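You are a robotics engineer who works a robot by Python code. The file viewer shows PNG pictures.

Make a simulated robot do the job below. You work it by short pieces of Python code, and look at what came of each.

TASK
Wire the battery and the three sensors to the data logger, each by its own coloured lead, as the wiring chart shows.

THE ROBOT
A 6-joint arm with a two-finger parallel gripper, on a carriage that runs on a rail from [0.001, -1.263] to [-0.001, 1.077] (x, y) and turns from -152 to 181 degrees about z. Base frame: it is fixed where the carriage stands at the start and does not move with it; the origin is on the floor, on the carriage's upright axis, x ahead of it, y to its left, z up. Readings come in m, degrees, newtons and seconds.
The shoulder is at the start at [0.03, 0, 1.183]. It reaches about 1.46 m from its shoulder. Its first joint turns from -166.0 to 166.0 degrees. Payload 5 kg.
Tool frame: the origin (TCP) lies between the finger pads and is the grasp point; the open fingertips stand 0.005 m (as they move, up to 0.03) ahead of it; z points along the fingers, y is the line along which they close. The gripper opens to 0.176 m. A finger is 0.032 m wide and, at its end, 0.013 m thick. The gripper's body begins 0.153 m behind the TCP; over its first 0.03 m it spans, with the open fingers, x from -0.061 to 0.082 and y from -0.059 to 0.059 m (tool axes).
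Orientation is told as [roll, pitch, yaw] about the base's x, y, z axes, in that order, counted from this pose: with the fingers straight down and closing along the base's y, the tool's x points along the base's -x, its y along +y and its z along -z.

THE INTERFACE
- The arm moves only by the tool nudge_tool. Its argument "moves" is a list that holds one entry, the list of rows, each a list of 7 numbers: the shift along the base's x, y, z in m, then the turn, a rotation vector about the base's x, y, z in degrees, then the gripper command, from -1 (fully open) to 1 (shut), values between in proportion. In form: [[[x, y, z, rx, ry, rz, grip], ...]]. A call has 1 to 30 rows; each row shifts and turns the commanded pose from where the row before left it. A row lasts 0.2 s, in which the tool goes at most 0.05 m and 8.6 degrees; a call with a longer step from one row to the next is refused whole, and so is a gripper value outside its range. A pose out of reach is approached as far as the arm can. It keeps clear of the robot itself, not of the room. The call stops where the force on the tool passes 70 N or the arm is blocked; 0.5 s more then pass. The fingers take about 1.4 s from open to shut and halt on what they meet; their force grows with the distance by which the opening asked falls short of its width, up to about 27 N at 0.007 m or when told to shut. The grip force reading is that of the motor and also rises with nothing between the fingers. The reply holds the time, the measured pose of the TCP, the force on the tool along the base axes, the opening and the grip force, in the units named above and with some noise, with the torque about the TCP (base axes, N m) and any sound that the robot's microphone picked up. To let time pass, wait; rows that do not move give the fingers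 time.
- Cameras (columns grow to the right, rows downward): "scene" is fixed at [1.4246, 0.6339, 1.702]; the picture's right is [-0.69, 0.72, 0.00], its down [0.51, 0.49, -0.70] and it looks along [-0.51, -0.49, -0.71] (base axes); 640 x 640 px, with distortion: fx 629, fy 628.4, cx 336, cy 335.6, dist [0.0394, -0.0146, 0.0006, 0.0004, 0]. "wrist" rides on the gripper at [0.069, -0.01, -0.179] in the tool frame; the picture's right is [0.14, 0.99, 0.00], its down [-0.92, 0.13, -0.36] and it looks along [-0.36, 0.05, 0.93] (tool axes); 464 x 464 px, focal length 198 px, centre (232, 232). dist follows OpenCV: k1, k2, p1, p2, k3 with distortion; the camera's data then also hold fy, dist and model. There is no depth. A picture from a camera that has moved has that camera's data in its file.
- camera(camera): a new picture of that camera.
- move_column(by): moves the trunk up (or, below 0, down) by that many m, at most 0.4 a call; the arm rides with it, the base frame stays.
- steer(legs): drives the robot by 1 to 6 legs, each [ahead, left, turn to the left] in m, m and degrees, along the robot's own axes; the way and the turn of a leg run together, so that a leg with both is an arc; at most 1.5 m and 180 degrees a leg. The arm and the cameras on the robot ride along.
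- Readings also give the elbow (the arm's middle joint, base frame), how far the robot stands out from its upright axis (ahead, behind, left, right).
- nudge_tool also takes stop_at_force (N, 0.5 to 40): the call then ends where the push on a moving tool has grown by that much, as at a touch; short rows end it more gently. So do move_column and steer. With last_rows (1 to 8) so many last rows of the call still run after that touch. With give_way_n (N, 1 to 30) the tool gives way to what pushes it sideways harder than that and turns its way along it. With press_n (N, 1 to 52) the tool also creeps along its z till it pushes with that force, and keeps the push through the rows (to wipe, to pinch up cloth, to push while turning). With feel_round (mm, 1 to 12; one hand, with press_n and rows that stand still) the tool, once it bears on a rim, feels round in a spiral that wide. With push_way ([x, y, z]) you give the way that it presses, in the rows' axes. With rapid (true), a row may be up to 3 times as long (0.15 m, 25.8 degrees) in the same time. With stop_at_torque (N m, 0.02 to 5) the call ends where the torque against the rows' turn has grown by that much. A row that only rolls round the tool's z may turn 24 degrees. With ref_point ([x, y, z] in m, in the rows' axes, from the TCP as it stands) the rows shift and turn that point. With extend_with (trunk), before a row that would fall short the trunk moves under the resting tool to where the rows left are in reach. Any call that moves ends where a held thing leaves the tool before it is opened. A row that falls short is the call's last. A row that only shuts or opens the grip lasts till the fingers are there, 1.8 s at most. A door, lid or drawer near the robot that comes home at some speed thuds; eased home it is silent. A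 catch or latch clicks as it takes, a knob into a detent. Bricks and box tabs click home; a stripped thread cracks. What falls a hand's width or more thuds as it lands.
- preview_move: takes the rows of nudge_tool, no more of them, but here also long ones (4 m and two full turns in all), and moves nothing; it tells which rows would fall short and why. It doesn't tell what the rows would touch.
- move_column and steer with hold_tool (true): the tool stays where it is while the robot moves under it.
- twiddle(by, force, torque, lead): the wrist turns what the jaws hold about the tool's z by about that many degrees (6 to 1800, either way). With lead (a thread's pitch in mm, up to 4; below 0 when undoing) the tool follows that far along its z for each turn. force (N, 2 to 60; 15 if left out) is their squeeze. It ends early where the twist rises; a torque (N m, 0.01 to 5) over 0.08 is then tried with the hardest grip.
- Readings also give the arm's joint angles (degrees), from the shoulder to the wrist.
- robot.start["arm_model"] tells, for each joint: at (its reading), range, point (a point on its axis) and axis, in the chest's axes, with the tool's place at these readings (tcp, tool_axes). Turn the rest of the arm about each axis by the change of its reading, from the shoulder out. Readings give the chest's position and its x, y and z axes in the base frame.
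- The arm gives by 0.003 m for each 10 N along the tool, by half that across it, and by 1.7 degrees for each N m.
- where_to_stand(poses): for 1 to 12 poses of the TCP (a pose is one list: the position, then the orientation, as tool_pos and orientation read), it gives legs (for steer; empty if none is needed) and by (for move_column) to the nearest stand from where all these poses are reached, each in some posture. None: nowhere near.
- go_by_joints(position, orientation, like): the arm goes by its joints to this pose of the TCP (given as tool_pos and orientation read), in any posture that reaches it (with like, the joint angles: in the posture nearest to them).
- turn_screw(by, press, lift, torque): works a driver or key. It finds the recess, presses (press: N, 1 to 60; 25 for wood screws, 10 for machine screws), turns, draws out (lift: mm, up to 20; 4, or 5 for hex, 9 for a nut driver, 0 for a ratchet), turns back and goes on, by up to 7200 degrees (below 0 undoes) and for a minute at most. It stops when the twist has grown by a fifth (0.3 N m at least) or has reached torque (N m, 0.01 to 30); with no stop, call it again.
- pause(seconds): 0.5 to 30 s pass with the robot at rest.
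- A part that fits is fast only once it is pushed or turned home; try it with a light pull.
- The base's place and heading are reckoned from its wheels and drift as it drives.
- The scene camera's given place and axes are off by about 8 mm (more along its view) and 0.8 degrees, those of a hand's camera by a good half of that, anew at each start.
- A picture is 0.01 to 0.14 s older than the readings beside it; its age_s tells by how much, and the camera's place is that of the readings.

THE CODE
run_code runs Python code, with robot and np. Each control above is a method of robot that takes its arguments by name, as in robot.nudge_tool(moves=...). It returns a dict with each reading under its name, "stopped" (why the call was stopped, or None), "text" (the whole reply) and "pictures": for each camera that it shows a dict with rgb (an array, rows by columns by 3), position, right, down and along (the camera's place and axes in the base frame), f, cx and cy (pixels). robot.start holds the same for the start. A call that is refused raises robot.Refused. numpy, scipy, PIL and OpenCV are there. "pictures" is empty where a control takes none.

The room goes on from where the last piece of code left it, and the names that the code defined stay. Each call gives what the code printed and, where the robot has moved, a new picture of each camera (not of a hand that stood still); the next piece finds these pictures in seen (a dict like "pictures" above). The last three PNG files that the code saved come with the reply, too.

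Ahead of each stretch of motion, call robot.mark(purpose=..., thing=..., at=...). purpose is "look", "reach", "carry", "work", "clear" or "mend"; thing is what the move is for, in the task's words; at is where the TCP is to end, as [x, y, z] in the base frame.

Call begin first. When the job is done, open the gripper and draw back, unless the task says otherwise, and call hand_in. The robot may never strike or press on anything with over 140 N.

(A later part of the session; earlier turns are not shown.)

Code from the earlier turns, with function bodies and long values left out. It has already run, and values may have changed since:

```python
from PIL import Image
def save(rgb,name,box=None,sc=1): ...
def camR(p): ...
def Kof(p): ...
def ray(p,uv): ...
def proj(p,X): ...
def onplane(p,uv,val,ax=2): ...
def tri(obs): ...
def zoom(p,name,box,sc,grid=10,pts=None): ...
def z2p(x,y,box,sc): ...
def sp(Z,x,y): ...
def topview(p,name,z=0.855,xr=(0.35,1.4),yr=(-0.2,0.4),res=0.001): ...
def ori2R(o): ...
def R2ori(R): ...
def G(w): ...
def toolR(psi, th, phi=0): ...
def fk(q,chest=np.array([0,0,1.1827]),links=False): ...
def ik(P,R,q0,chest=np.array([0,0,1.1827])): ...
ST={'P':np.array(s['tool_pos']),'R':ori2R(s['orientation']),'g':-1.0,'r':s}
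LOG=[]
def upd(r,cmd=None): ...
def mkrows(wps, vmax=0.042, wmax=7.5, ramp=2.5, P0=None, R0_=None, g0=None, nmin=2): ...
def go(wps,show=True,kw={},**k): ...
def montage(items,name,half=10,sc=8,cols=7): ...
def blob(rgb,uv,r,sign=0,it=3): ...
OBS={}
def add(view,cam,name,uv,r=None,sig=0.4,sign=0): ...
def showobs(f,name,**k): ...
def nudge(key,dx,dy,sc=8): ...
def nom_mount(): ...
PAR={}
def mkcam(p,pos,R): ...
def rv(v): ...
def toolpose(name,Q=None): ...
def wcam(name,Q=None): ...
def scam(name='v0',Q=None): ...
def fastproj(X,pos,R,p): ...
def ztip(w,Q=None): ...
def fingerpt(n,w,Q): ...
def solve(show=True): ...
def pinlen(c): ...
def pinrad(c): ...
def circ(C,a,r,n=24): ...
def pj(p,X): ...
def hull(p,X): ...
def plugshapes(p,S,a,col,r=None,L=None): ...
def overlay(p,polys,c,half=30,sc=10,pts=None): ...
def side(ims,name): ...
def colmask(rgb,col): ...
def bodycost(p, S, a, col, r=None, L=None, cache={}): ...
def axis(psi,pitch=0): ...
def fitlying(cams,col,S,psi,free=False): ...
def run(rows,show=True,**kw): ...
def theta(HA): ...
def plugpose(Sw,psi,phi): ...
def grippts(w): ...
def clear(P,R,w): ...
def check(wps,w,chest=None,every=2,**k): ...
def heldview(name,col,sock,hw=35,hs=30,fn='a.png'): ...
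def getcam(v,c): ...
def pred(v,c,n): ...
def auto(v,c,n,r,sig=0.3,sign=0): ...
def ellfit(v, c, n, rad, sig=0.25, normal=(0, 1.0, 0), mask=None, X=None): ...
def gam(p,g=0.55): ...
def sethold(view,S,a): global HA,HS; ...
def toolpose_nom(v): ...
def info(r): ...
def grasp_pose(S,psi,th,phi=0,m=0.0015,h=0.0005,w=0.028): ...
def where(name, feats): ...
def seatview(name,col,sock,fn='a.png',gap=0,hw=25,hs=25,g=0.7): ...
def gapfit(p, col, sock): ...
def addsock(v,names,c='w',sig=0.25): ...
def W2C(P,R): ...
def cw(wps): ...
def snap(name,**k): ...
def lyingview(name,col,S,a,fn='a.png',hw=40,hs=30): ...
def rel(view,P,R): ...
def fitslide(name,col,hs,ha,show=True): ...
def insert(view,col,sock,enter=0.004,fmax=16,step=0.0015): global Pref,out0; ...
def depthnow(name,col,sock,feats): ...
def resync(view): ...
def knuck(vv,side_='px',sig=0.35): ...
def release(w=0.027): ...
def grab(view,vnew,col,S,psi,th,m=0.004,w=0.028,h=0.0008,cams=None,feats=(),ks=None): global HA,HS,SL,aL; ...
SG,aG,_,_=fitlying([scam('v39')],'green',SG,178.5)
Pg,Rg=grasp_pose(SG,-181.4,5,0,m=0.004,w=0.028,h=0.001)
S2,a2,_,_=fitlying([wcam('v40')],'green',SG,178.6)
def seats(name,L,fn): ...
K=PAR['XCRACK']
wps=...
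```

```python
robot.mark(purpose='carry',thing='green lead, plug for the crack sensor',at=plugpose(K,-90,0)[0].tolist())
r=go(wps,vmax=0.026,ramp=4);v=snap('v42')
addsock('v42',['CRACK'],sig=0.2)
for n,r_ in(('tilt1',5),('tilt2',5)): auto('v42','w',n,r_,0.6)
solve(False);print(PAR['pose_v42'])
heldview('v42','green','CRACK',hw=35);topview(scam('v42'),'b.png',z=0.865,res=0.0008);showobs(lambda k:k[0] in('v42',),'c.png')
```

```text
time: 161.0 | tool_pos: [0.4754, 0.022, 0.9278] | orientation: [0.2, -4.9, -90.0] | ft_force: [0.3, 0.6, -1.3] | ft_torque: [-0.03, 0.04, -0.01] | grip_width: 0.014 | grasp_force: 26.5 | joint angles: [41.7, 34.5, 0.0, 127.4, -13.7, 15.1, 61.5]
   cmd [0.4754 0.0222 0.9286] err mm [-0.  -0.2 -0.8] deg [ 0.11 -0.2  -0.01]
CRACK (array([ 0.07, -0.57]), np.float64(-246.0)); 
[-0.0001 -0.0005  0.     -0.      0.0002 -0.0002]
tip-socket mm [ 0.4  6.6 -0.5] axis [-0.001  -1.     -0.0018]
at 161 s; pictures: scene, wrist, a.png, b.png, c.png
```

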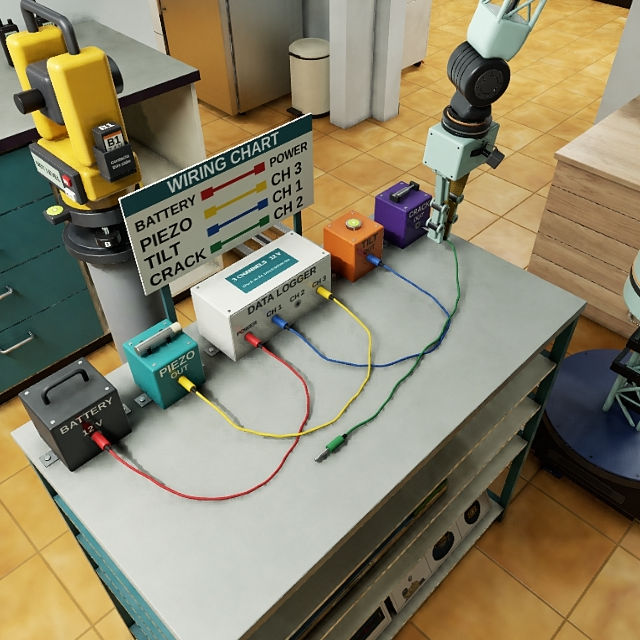

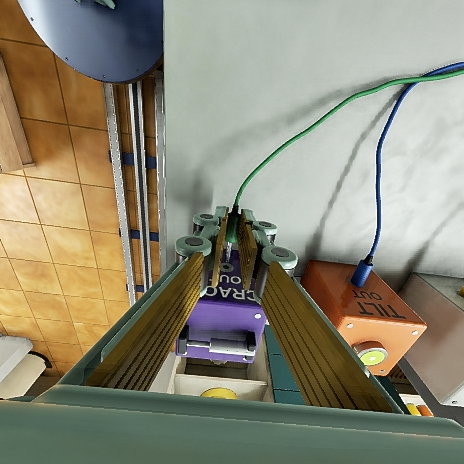

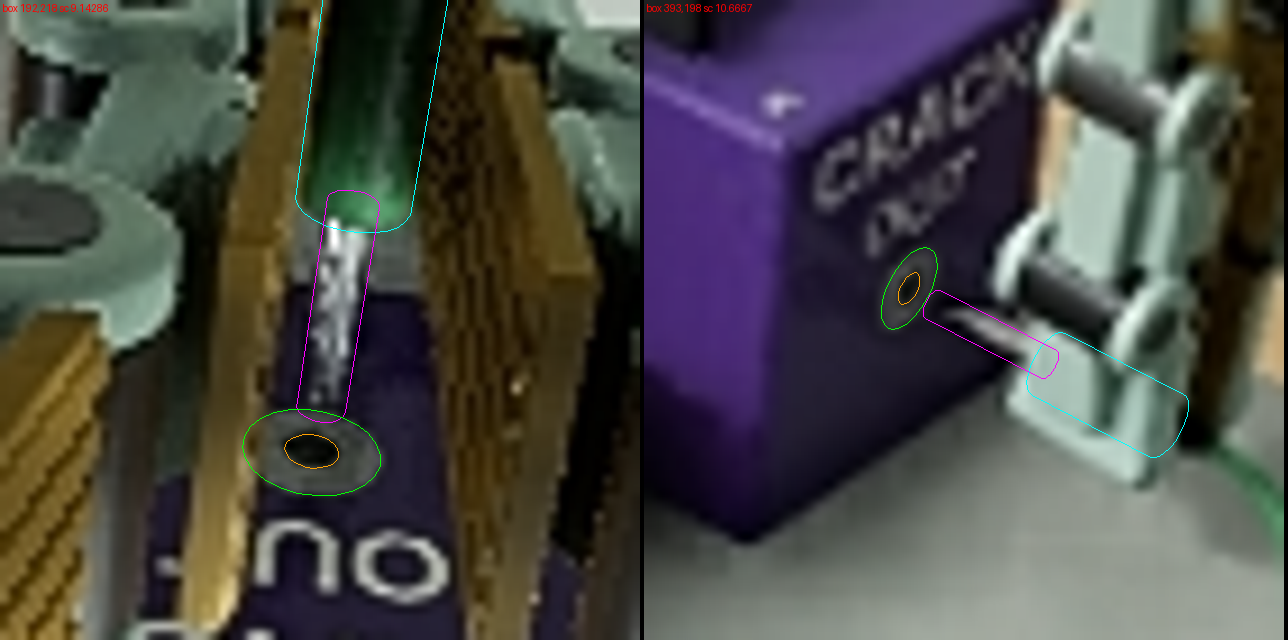

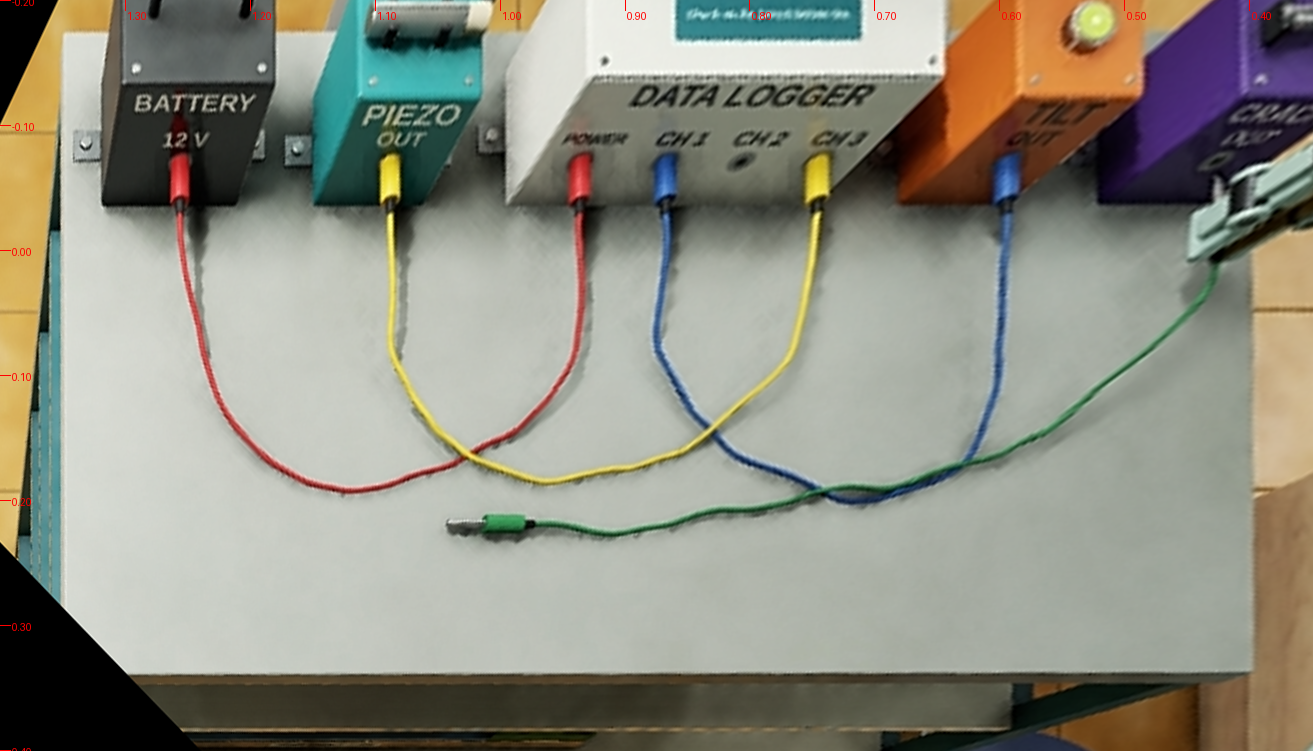

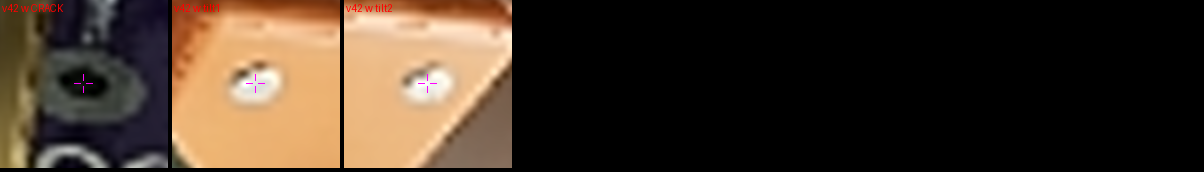

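```python
robot.mark(purpose='work',thing='green plug into the crack sensor',at=(ST['P']+[0,-0.037,0]).tolist())
ok=insert('v42','green','CRACK',step=0.002,fmax=18)
v=snap('v43');heldview('v43','green','CRACK',hw=30);topview(scam('v43'),'b.png',z=0.865,res=0.0008)
topview(scam('v43'),'c.png',z=0.8625,xr=(0.88,1.08),yr=(0.15,0.26),res=0.0002)
```

```text
offset mm [ 0.4  6.6 -0.5] turn [-0.11 -0.    0.12]
entered 3.9 [0.7, 1.2, -0.2] []
depth 32.0 [4.3, 6.8, -0.2] [0.49, -0.18, 0.13] ['heard: snap', "stopped in row 18: the force on the tool changed by as much as was asked; the commanded pose now lies on the row's line, as far along as the tool got"]
tip-socket mm [  0.3 -30.7  -0.4] axis [ 0.0069 -0.9998 -0.0202]
at 167 s; pictures: scene, wrist, a.png, b.png, c.png
```

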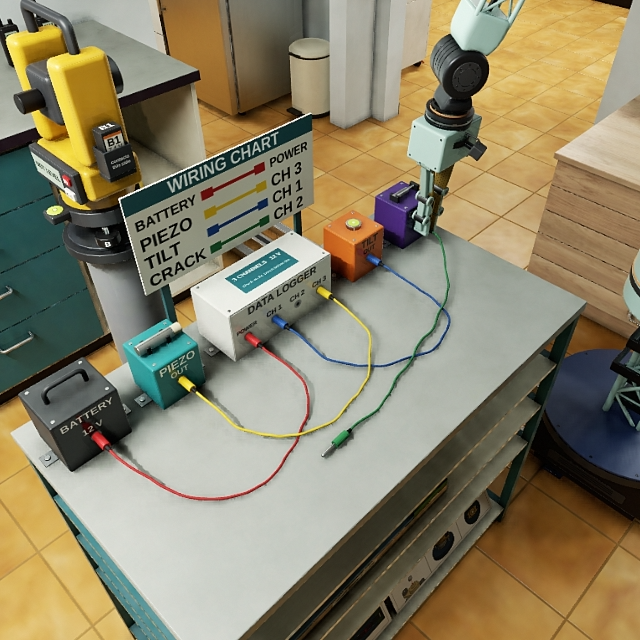

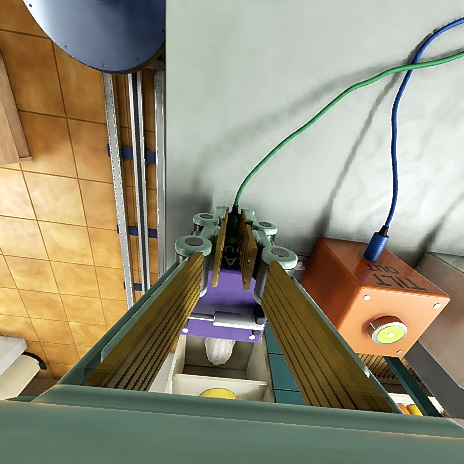

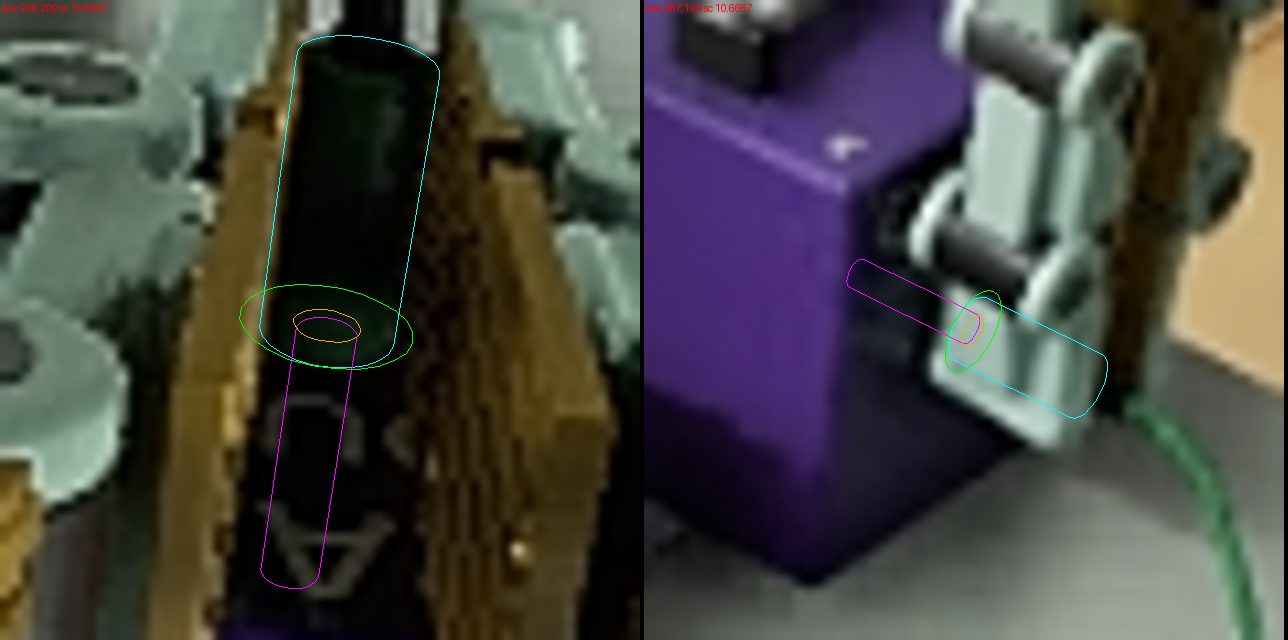

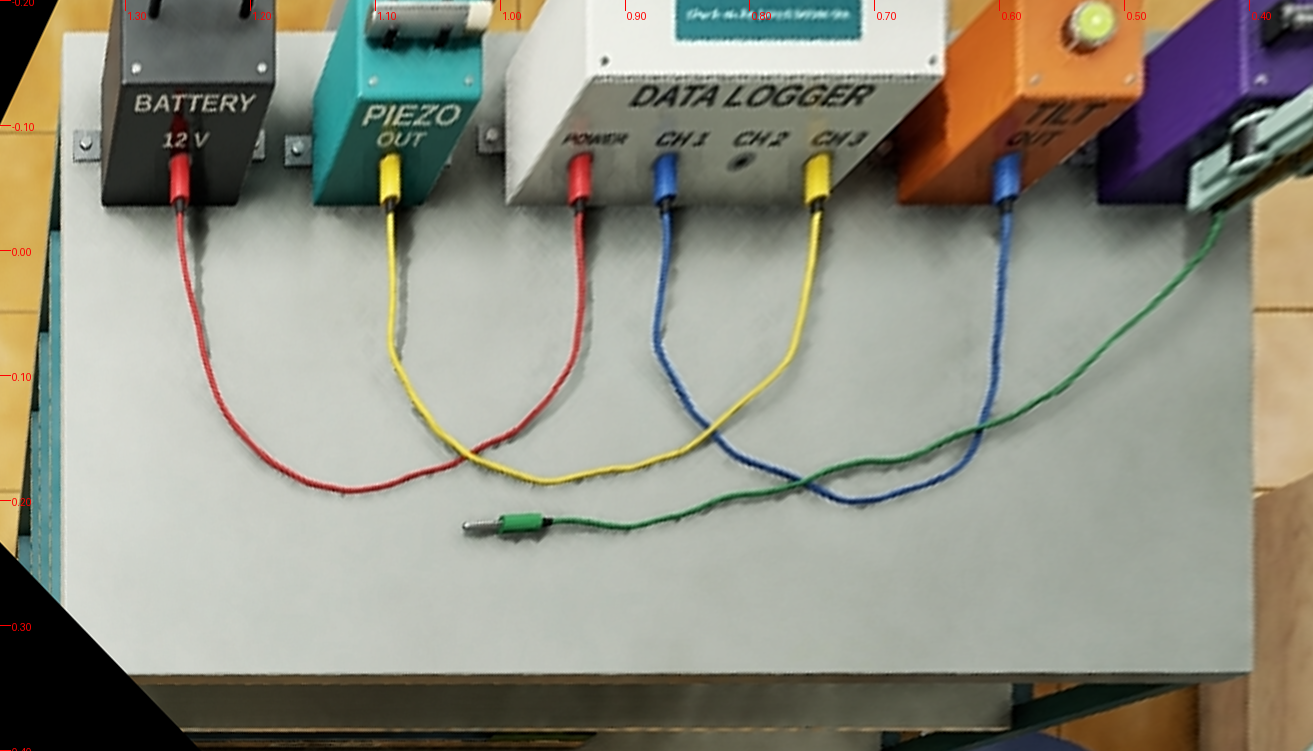

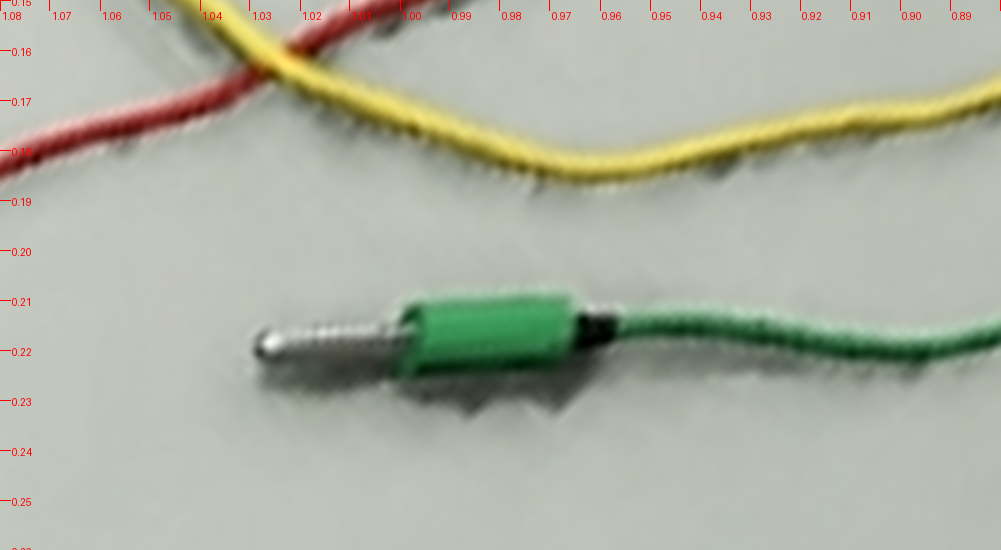

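```python
r=release()
robot.mark(purpose='clear',thing='green plug in the crack sensor',at=(ST['P']+[0,0.004,0.03]).tolist())
r=run([[0,-0.0005,0,0,0,0,G(0.027)]],show=False)
SG,aG,_,_=fitlying([scam('v43')],'green',[0.999,0.22,0.867],4);ps=np.degrees(np.arctan2(aG[1],aG[0]))
Pg,Rg=grasp_pose(SG,ps,5,0,m=0.004,w=0.025,h=0.001)
wps=[(ST['P']+[0,0.005,0.03],ST['R'],G(0.027))]+cw([([0.62,0.09,0.99],toolR(-60,5,0),G(0.026)),([0.90,0.205,0.96],toolR(-3,5,0),G(0.025)),(Pg+[-0.002,0,0.022],Rg,G(0.025))])
check(wps,0.028,every=3,ramp=3)
robot.mark(purpose='reach',thing='green lead, plug for CH 2',at=Pg.tolist())
r=go(wps,ramp=3);v=snap('v44')
S2,a2,_,_=fitlying([wcam('v44')],'green',SG,ps);lyingview('v44','green',S2,a2,hw=50)
```

```text
pull [2.48, -5.71, -2.77] depth 31.0 []
green [999.62 220.01   2.81] -0.635
0 [ 0.475 -0.013  0.929] [ 43.9  35.4 124.3 -12.6  17.1  57.8] 0.0 crack 5 bench 40
3 [0.488 0.007 0.972] [ 41.9  31.4 124.3  -9.5  20.8  49.8] 0.0 crack 23 bench 83
6 [0.591 0.074 0.989] [ 32.1  31.9 119.1  -6.5  25.   38.7] 0.0 tilt 84 bench 100
9 [0.7   0.13  0.987] [ 24.5  35.5 110.7  -3.4  29.1  22. ] 0.0 tilt 126 bench 98
12 [0.811 0.177 0.976] [18.9 41.3 99.1 -0.4 34.6  2.7] 0.0 logger 166 bench 87
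15 [0.921 0.209 0.952] [ 15.3  49.1  84.2   1.8  41.8 -15.1] 0.0 logger 201 bench 63
18 [0.975 0.219 0.912] [ 14.   55.2  75.5   2.1  44.5 -18.2] 0.0 logger 206 bench 23
time: 174.3 | tool_pos: [0.9753, 0.2197, 0.9121] | orientation: [-0.1, -4.8, 3.1] | ft_force: [-0.2, -0.4, 0.2] | ft_torque: [0.0, 0.02, -0.02] | grip_width: 0.0255 | grasp_force: 0.1 | joint angles: [13.9, 55.2, 0.0, 75.6, 1.9, 44.6, -18.2]
   cmd [0.9755 0.2187 0.9122] err mm [-0.2  1.  -0.1] deg [-0.11  0.19  0.25]
green [1002.27  220.49    2.86] -0.662
at 174 s; pictures: scene, wrist, a.png
```

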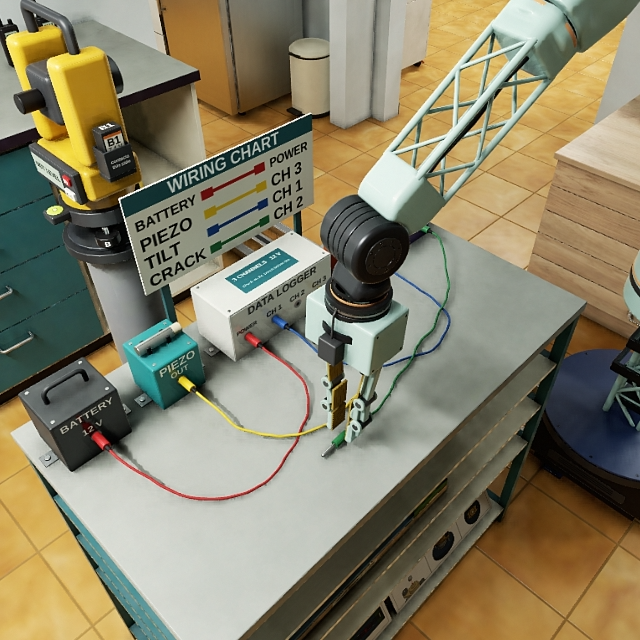

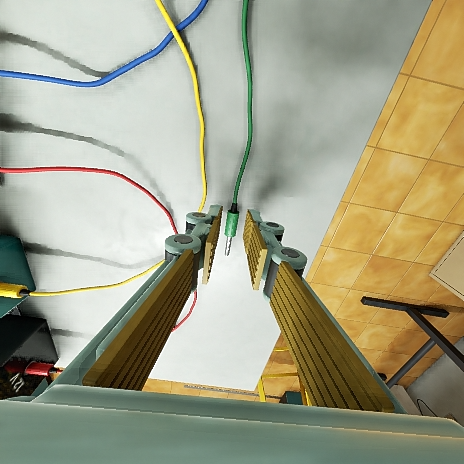

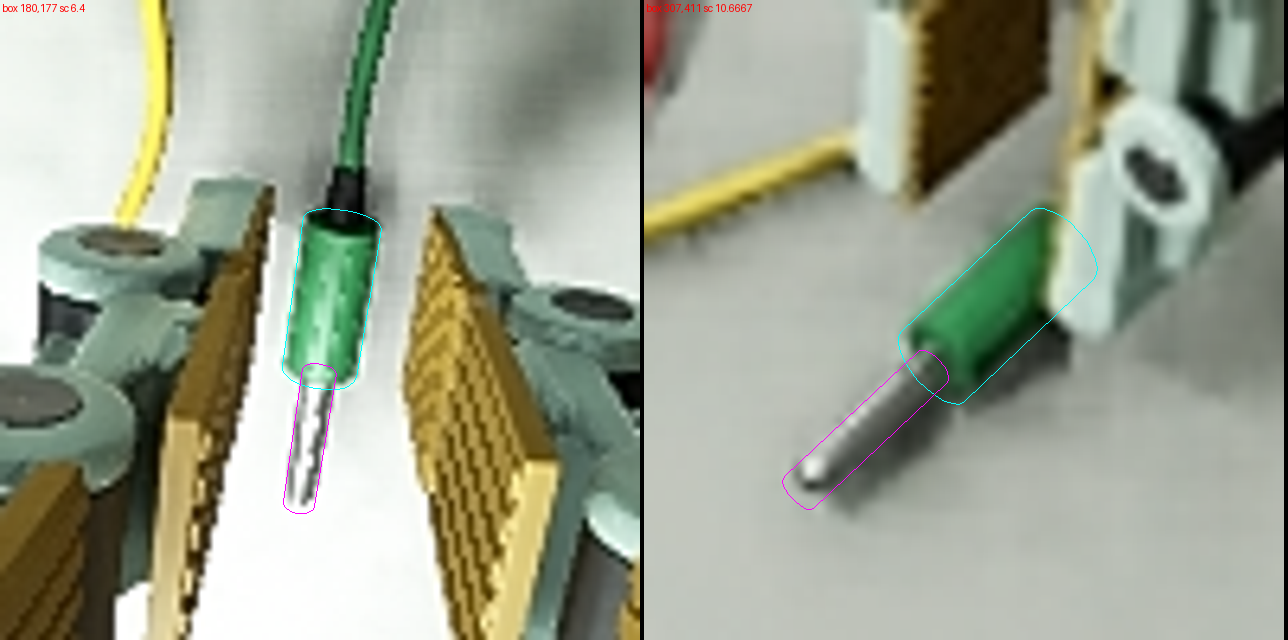

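```python
for n in('T_kA_mx_L','T_kB_mx_L','T_kA_mx_R','T_kB_mx_R'): auto('v44','s',n,3.7,0.3,-1)
solve(False);print(PAR['pose_v44'])
grab('v44','v45','green',S2,2.8,5,w=0.025,h=0.0012,ks='mx',cams=[wcam('v44'),scam('v43')])
K=PAR['XCH2']
wps=cw([(*plugpose([0.995,0.216,0.897],0,0),1),(*plugpose([0.925,0.15,0.98],-35,0),1),(*plugpose([0.85,0.055,0.955],-80,0),1),(*plugpose([0.838,0.016,0.914],-90,0),1),(*plugpose(K+[0,0.038,0],-90,0),1)])
rows=check(wps,0.014,vmax=0.024,every=3,ramp=4)
```

```text
[ 0.0002  0.0002 -0.0002  0.      0.0001  0.0001]
green [1001.41  220.48    2.83] -0.613
shift [  3.8   0.5 -21.8]
time: 176.6 | tool_pos: [0.9781, 0.2183, 0.8912] | orientation: [-0.2, -5.0, 3.1] | ft_force: [0.5, 0.4, 1.2] | ft_torque: [0.01, 0.03, 0.04] | grip_width: 0.0253 | grasp_force: 0.0 | joint angles: [13.9, 56.6, 0.0, 75.3, 2.0, 43.3, -18.3] | stopped in row 7: the force on the tool changed by as much as was asked; the commanded pose now lies on the row's line, as far along as the tool got
   cmd [0.9793 0.2192 0.8912] err mm [-1.2 -0.9  0. ] deg [-0.2  -0.01  0.23]
time: 177.3 | tool_pos: [0.9781, 0.2183, 0.8911] | orientation: [-0.2, -5.0, 3.1] | ft_force: [0.7, 0.2, -0.7] | mean force: [0.17, -0.1, 0.4] | ft_torque: [-0.02, 0.02, 0.0] | grip_width: 0.0138 | grasp_force: 26.1 | joint angles: [13.9, 56.6, 0.0, 75.3, 2.0, 43.3, -18.3]
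   cmd [0.9793 0.2192 0.8912] err mm [-1.2 -0.9 -0.1] deg [-0.2  -0.01  0.23]
[ 0.0006  0.     -0.0003  0.0001  0.0002 -0.    ]
slide -0.5 -0.64
[-0.0206  0.      0.0254] [-0.9963  0.      0.0855]
0 [0.979 0.219 0.891] [ 13.9  56.6  75.    2.1  43.5 -18.2] 0.0 logger 199 bench 3
3 [0.973 0.216 0.919] [ 14.1  54.6  75.8   1.7  44.9 -15.4] 0.0 logger 211 bench 31
6 [0.942 0.194 0.974] [15.3 49.7 79.4 -0.3 46.   2.3] 0.0 logger 190 bench 86
9 [0.903 0.159 1.003] [17.6 46.3 83.2 -2.3 46.  21.5] 0.0 logger 158 bench 115
12 [0.869 0.119 0.996] [20.1 45.6 85.8 -4.4 44.9 41.9] 0.0 logger 124 bench 108
15 [0.846 0.076 0.978] [22.8 46.7 85.9 -5.9 44.9 61.6] 0.0 logger 89 bench 90
18 [0.838 0.035 0.935] [25.3 50.1 84.4 -6.4 43.6 69.3] 0.0 logger 54 bench 47
20 [0.837 0.023 0.929] [26.  50.8 83.7 -6.4 43.5 68.6] 0.0 logger 42 bench 41
at 177 s; pictures: scene, wrist, a.png
```

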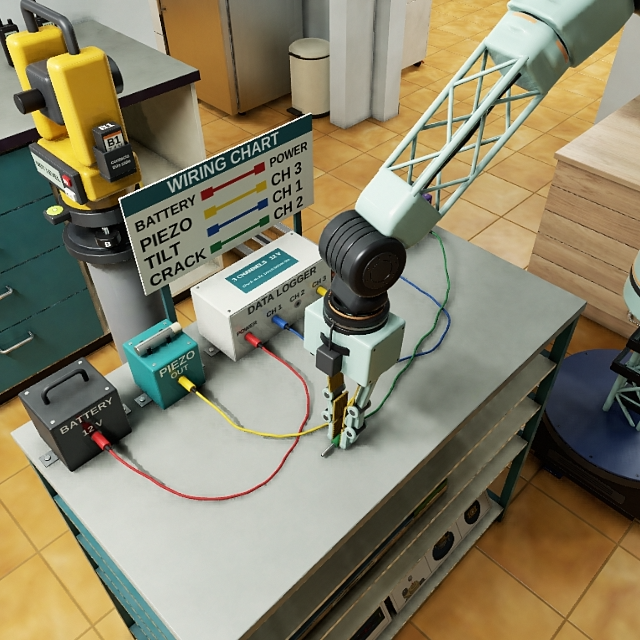

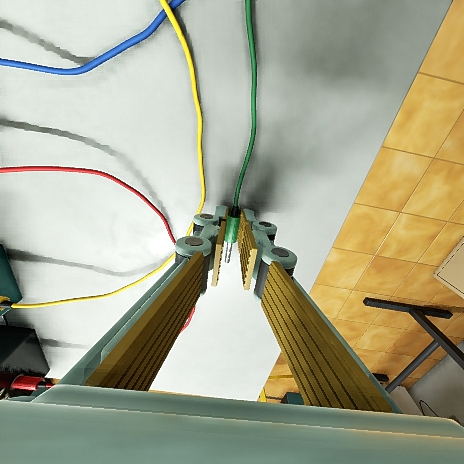

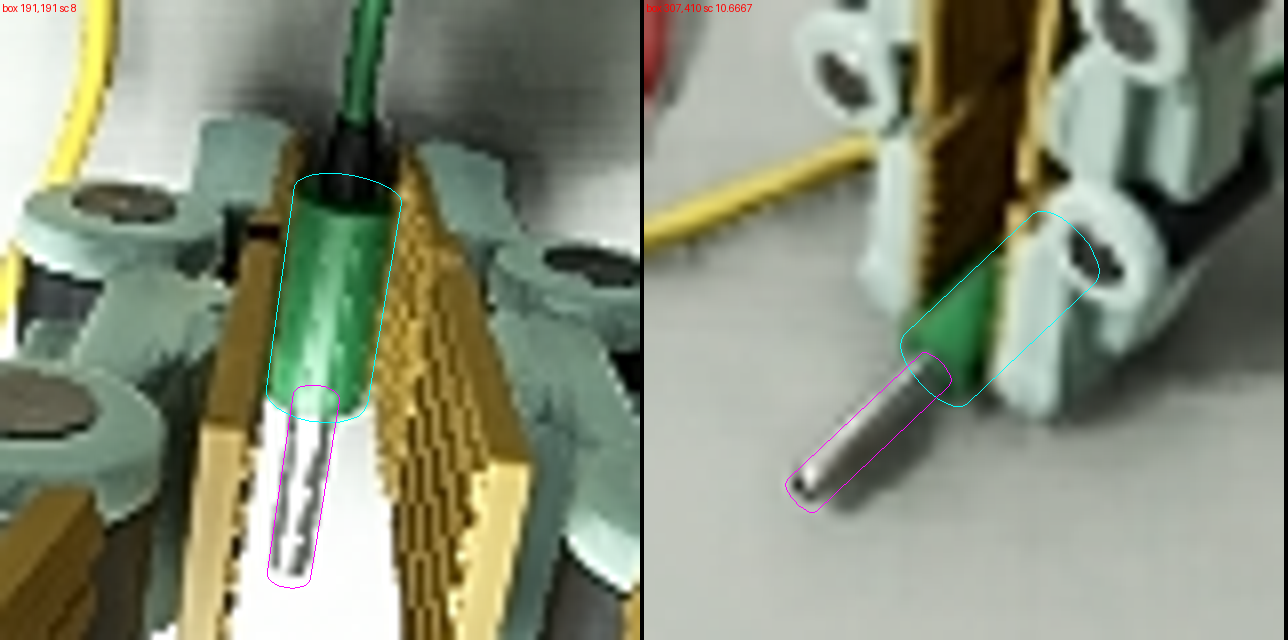

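```python
robot.mark(purpose='carry',thing='green lead, plug for CH 2',at=plugpose(K,-90,0)[0].tolist())
r=go(wps,vmax=0.024,ramp=4);v=snap('v46')
addsock('v46',['CH2'],sig=0.2)
for n,r_ in(('tilt1',5),('tilt2',5),('log2',5)): auto('v46','w',n,r_,0.7)
solve(False);print(PAR['pose_v46'])
heldview('v46','green','CH2',hw=35);topview(scam('v46'),'b.png',z=0.865,res=0.0008);showobs(lambda k:k[0] in('v46',),'c.png')
```

```text
time: 181.8 | tool_pos: [0.8351, 0.0246, 0.9277] | orientation: [0.2, -4.9, -89.7] | ft_force: [0.2, 0.0, 0.4] | ft_torque: [0.02, 0.03, 0.0] | grip_width: 0.0138 | grasp_force: 26.6 | joint angles: [26.1, 50.7, 0.0, 84.1, -6.4, 43.1, 68.3]
   cmd [0.8374 0.0234 0.9286] err mm [-2.3  1.2 -0.9] deg [ 0.01 -0.2   0.29]
CH2 (array([-0.38, -0.7 ]), np.float64(-272.2)); 
[ 0.0004 -0.0005  0.0005 -0.0001  0.0004  0.001 ]
tip-socket mm [-0.5  7.4 -0.3] axis [ 0.0048 -1.     -0.0004]
at 182 s; pictures: scene, wrist, a.png, b.png, c.png
```

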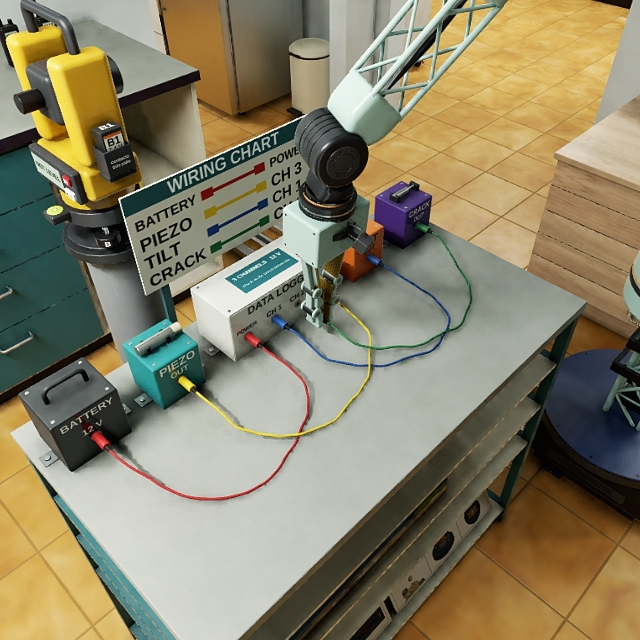

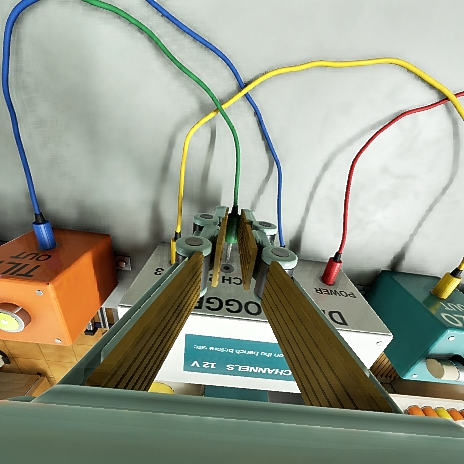

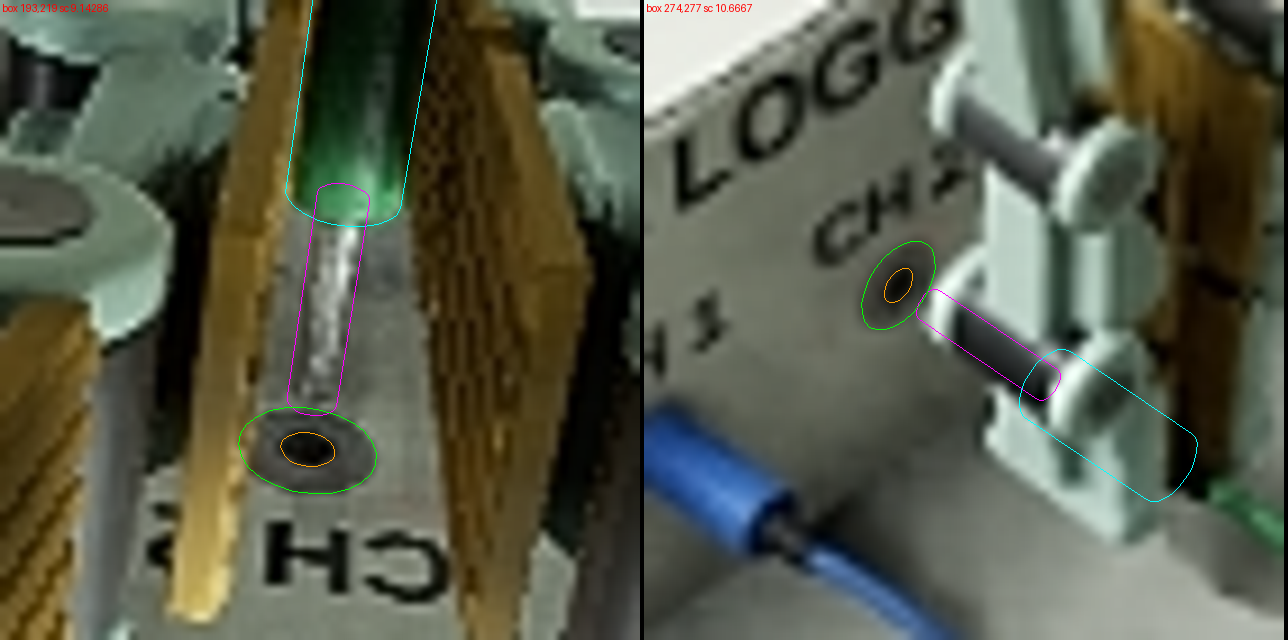

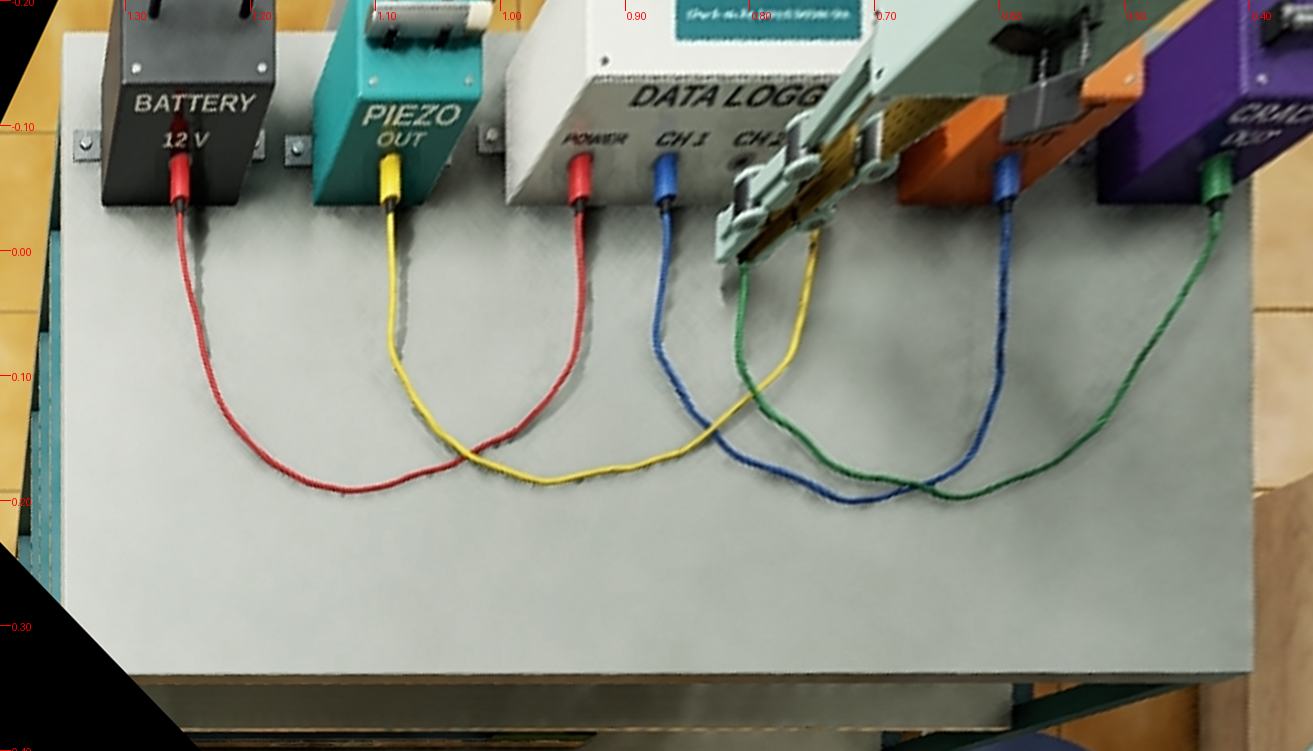

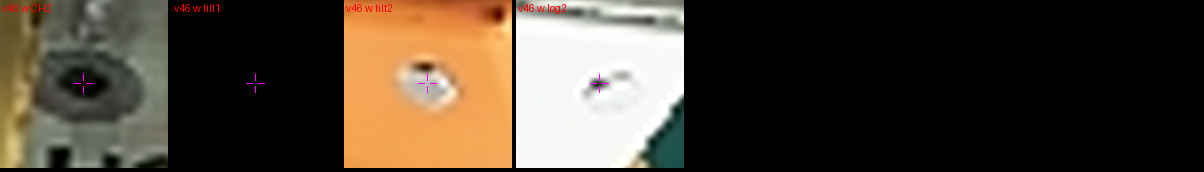

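```python
del OBS[('v46','w','tilt1')],OBS[('v46','w','log2')]
solve(False)
robot.mark(purpose='work',thing='green plug into CH 2',at=(ST['P']+[0,-0.038,0]).tolist())
ok=insert('v46','green','CH2',step=0.002,fmax=18)
v=snap('v47');heldview('v47','green','CH2',hw=30)
```

```text
offset mm [-0.5  7.4 -0.5] turn [-0.02 -0.   -0.17]
entered 5.3 [0.4, -0.3, -0.9] []
depth 33.0 [2.4, 4.0, 0.7] [0.14, 0.01, 0.07] ['heard: snap', "stopped in row 18: the force on the tool changed by as much as was asked; the commanded pose now lies on the row's line, as far along as the tool got"]
tip-socket mm [  0.5 -30.9  -0.7] axis [-0.0029 -1.     -0.0065]
at 188 s; pictures: scene, wrist, a.png
```

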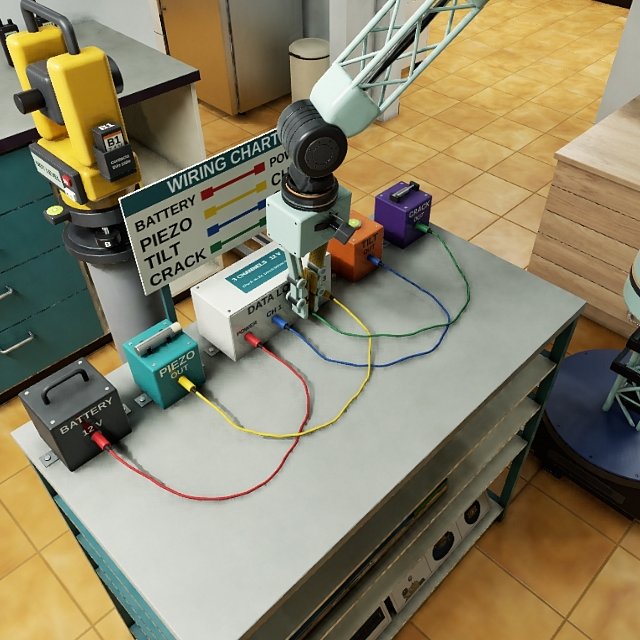

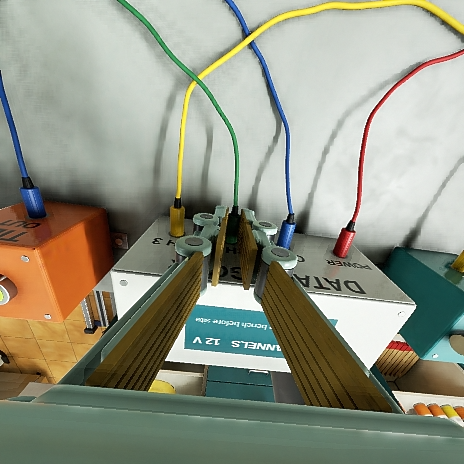

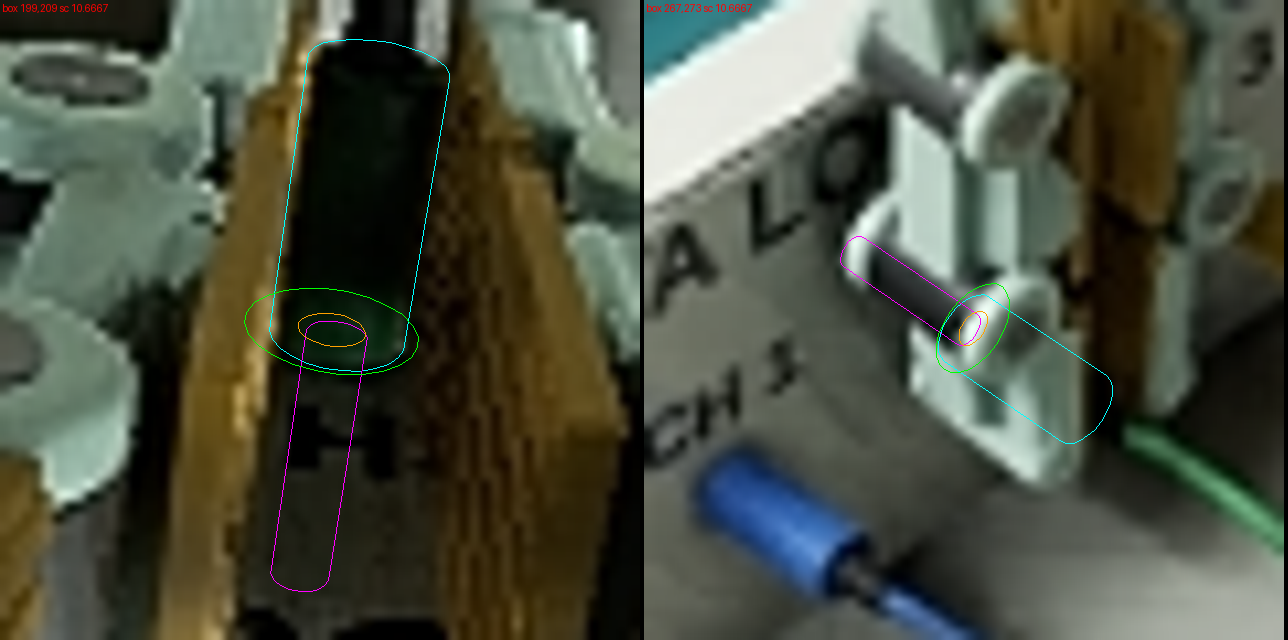

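```python
r=release()
robot.mark(purpose='clear',thing='green plug in CH 2',at=[0.66,0.22,1.12])
r=run([[0,-0.0005,0,0,0,0,G(0.027)]],show=False)
wps=[(ST['P']+[0,0.005,0.032],ST['R'],G(0.027))]+cw([([0.80,0.07,1.03],toolR(-90,3,0),G(0.07)),([0.66,0.22,1.12],toolR(-90,0,0),-1.0)])
check(wps,0.08,every=3,ramp=3)
r=go(wps,ramp=3);v=snap('v48',n=8)
p=scam('v48');a=np.array([0,-1.,0])
L=[('red','BATT'),('yellow','PIEZO'),('red','POWER'),('blue','CH1'),('green','CH2'),('yellow','CH3'),('blue','TILT'),('green','CRACK')]
ims=[overlay(gam(p,0.7),[plugshapes(p,PAR['X'+k],a,c)[0]],pj(p,PAR['X'+k]-0.008*a)[0],19,8) for c,k in L]
M=Image.new('RGB',(4*308,2*308))
for i,im in enumerate(ims): M.paste(im,((i%4)*308,(i//4)*308))
M.save('a.png');topview(p,'b.png',z=0.865,res=0.0008);save(p['rgb'],'c.png',(100,100,460,420),3.4)
print([(L_['time'],l) for L_ in LOG for l in L_['text'].split('\n') if 'heard' in l])
for c,k in L:
    gs=np.arange(-0.004,0.0041,0.0002);cs=[bodycost(p,PAR['X'+k]-a*g,a,c) for g in gs];print(k,c,'gap mm',round(gs[int(np.argmin(cs))]*1000,1))
```

```text
pull [2.07, -2.4, -2.43] depth 32.9 []
0 [ 0.838 -0.013  0.929] [28.  52.  80.7 -6.1 45.2 66.4] 0.0 logger 5 bench 42
3 [0.832 0.01  0.988] [27.1 47.7 82.  -5.1 48.4 66.3] 0.0 logger 29 bench 100
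6 [0.781 0.098 1.05 ] [23.9 38.6 93.  -3.  47.4 68.1] 0.0 logger 128 bench 163
9 [0.708 0.179 1.101] [ 21.1  29.3 104.6  -1.1  45.9  69.6] 0.0 logger 223 bench 214
12 [0.66 0.22 1.12] [ 19.7  24.2 111.2  -0.   44.6  70.3] 0.0 logger 270 bench 234
time: 193.4 | tool_pos: [0.6594, 0.2209, 1.1194] | orientation: [0.5, -0.3, -90.1] | ft_force: [0.3, -0.7, 0.2] | ft_torque: [0.02, 0.0, 0.03] | grip_width: 0.1759 | grasp_force: 0.1 | joint angles: [19.7, 24.0, 0.0, 111.8, -0.1, 43.8, 70.6]
   cmd [0.6602 0.2197 1.12  ] err mm [-0.8  1.2 -0.6] deg [-0.3  -0.5  -0.12]
[(21.7, 'heard: snap'), (58.6, 'heard: snap'), (85.8, 'heard: snap'), (104.8, 'heard: snap'), (125.4, 'heard: snap'), (146.3, 'heard: snap'), (167.3, 'heard: snap'), (188.0, 'heard: snap')]
BATT red gap mm -4.0
PIEZO yellow gap mm -4.0
POWER red gap mm -2.6
CH1 blue gap mm -2.4
CH2 green gap mm -2.4
CH3 yellow gap mm -2.8
TILT blue gap mm -0.8
CRACK green gap mm -2.0
at 193 s; pictures: scene, wrist, a.png, b.png, c.png
```

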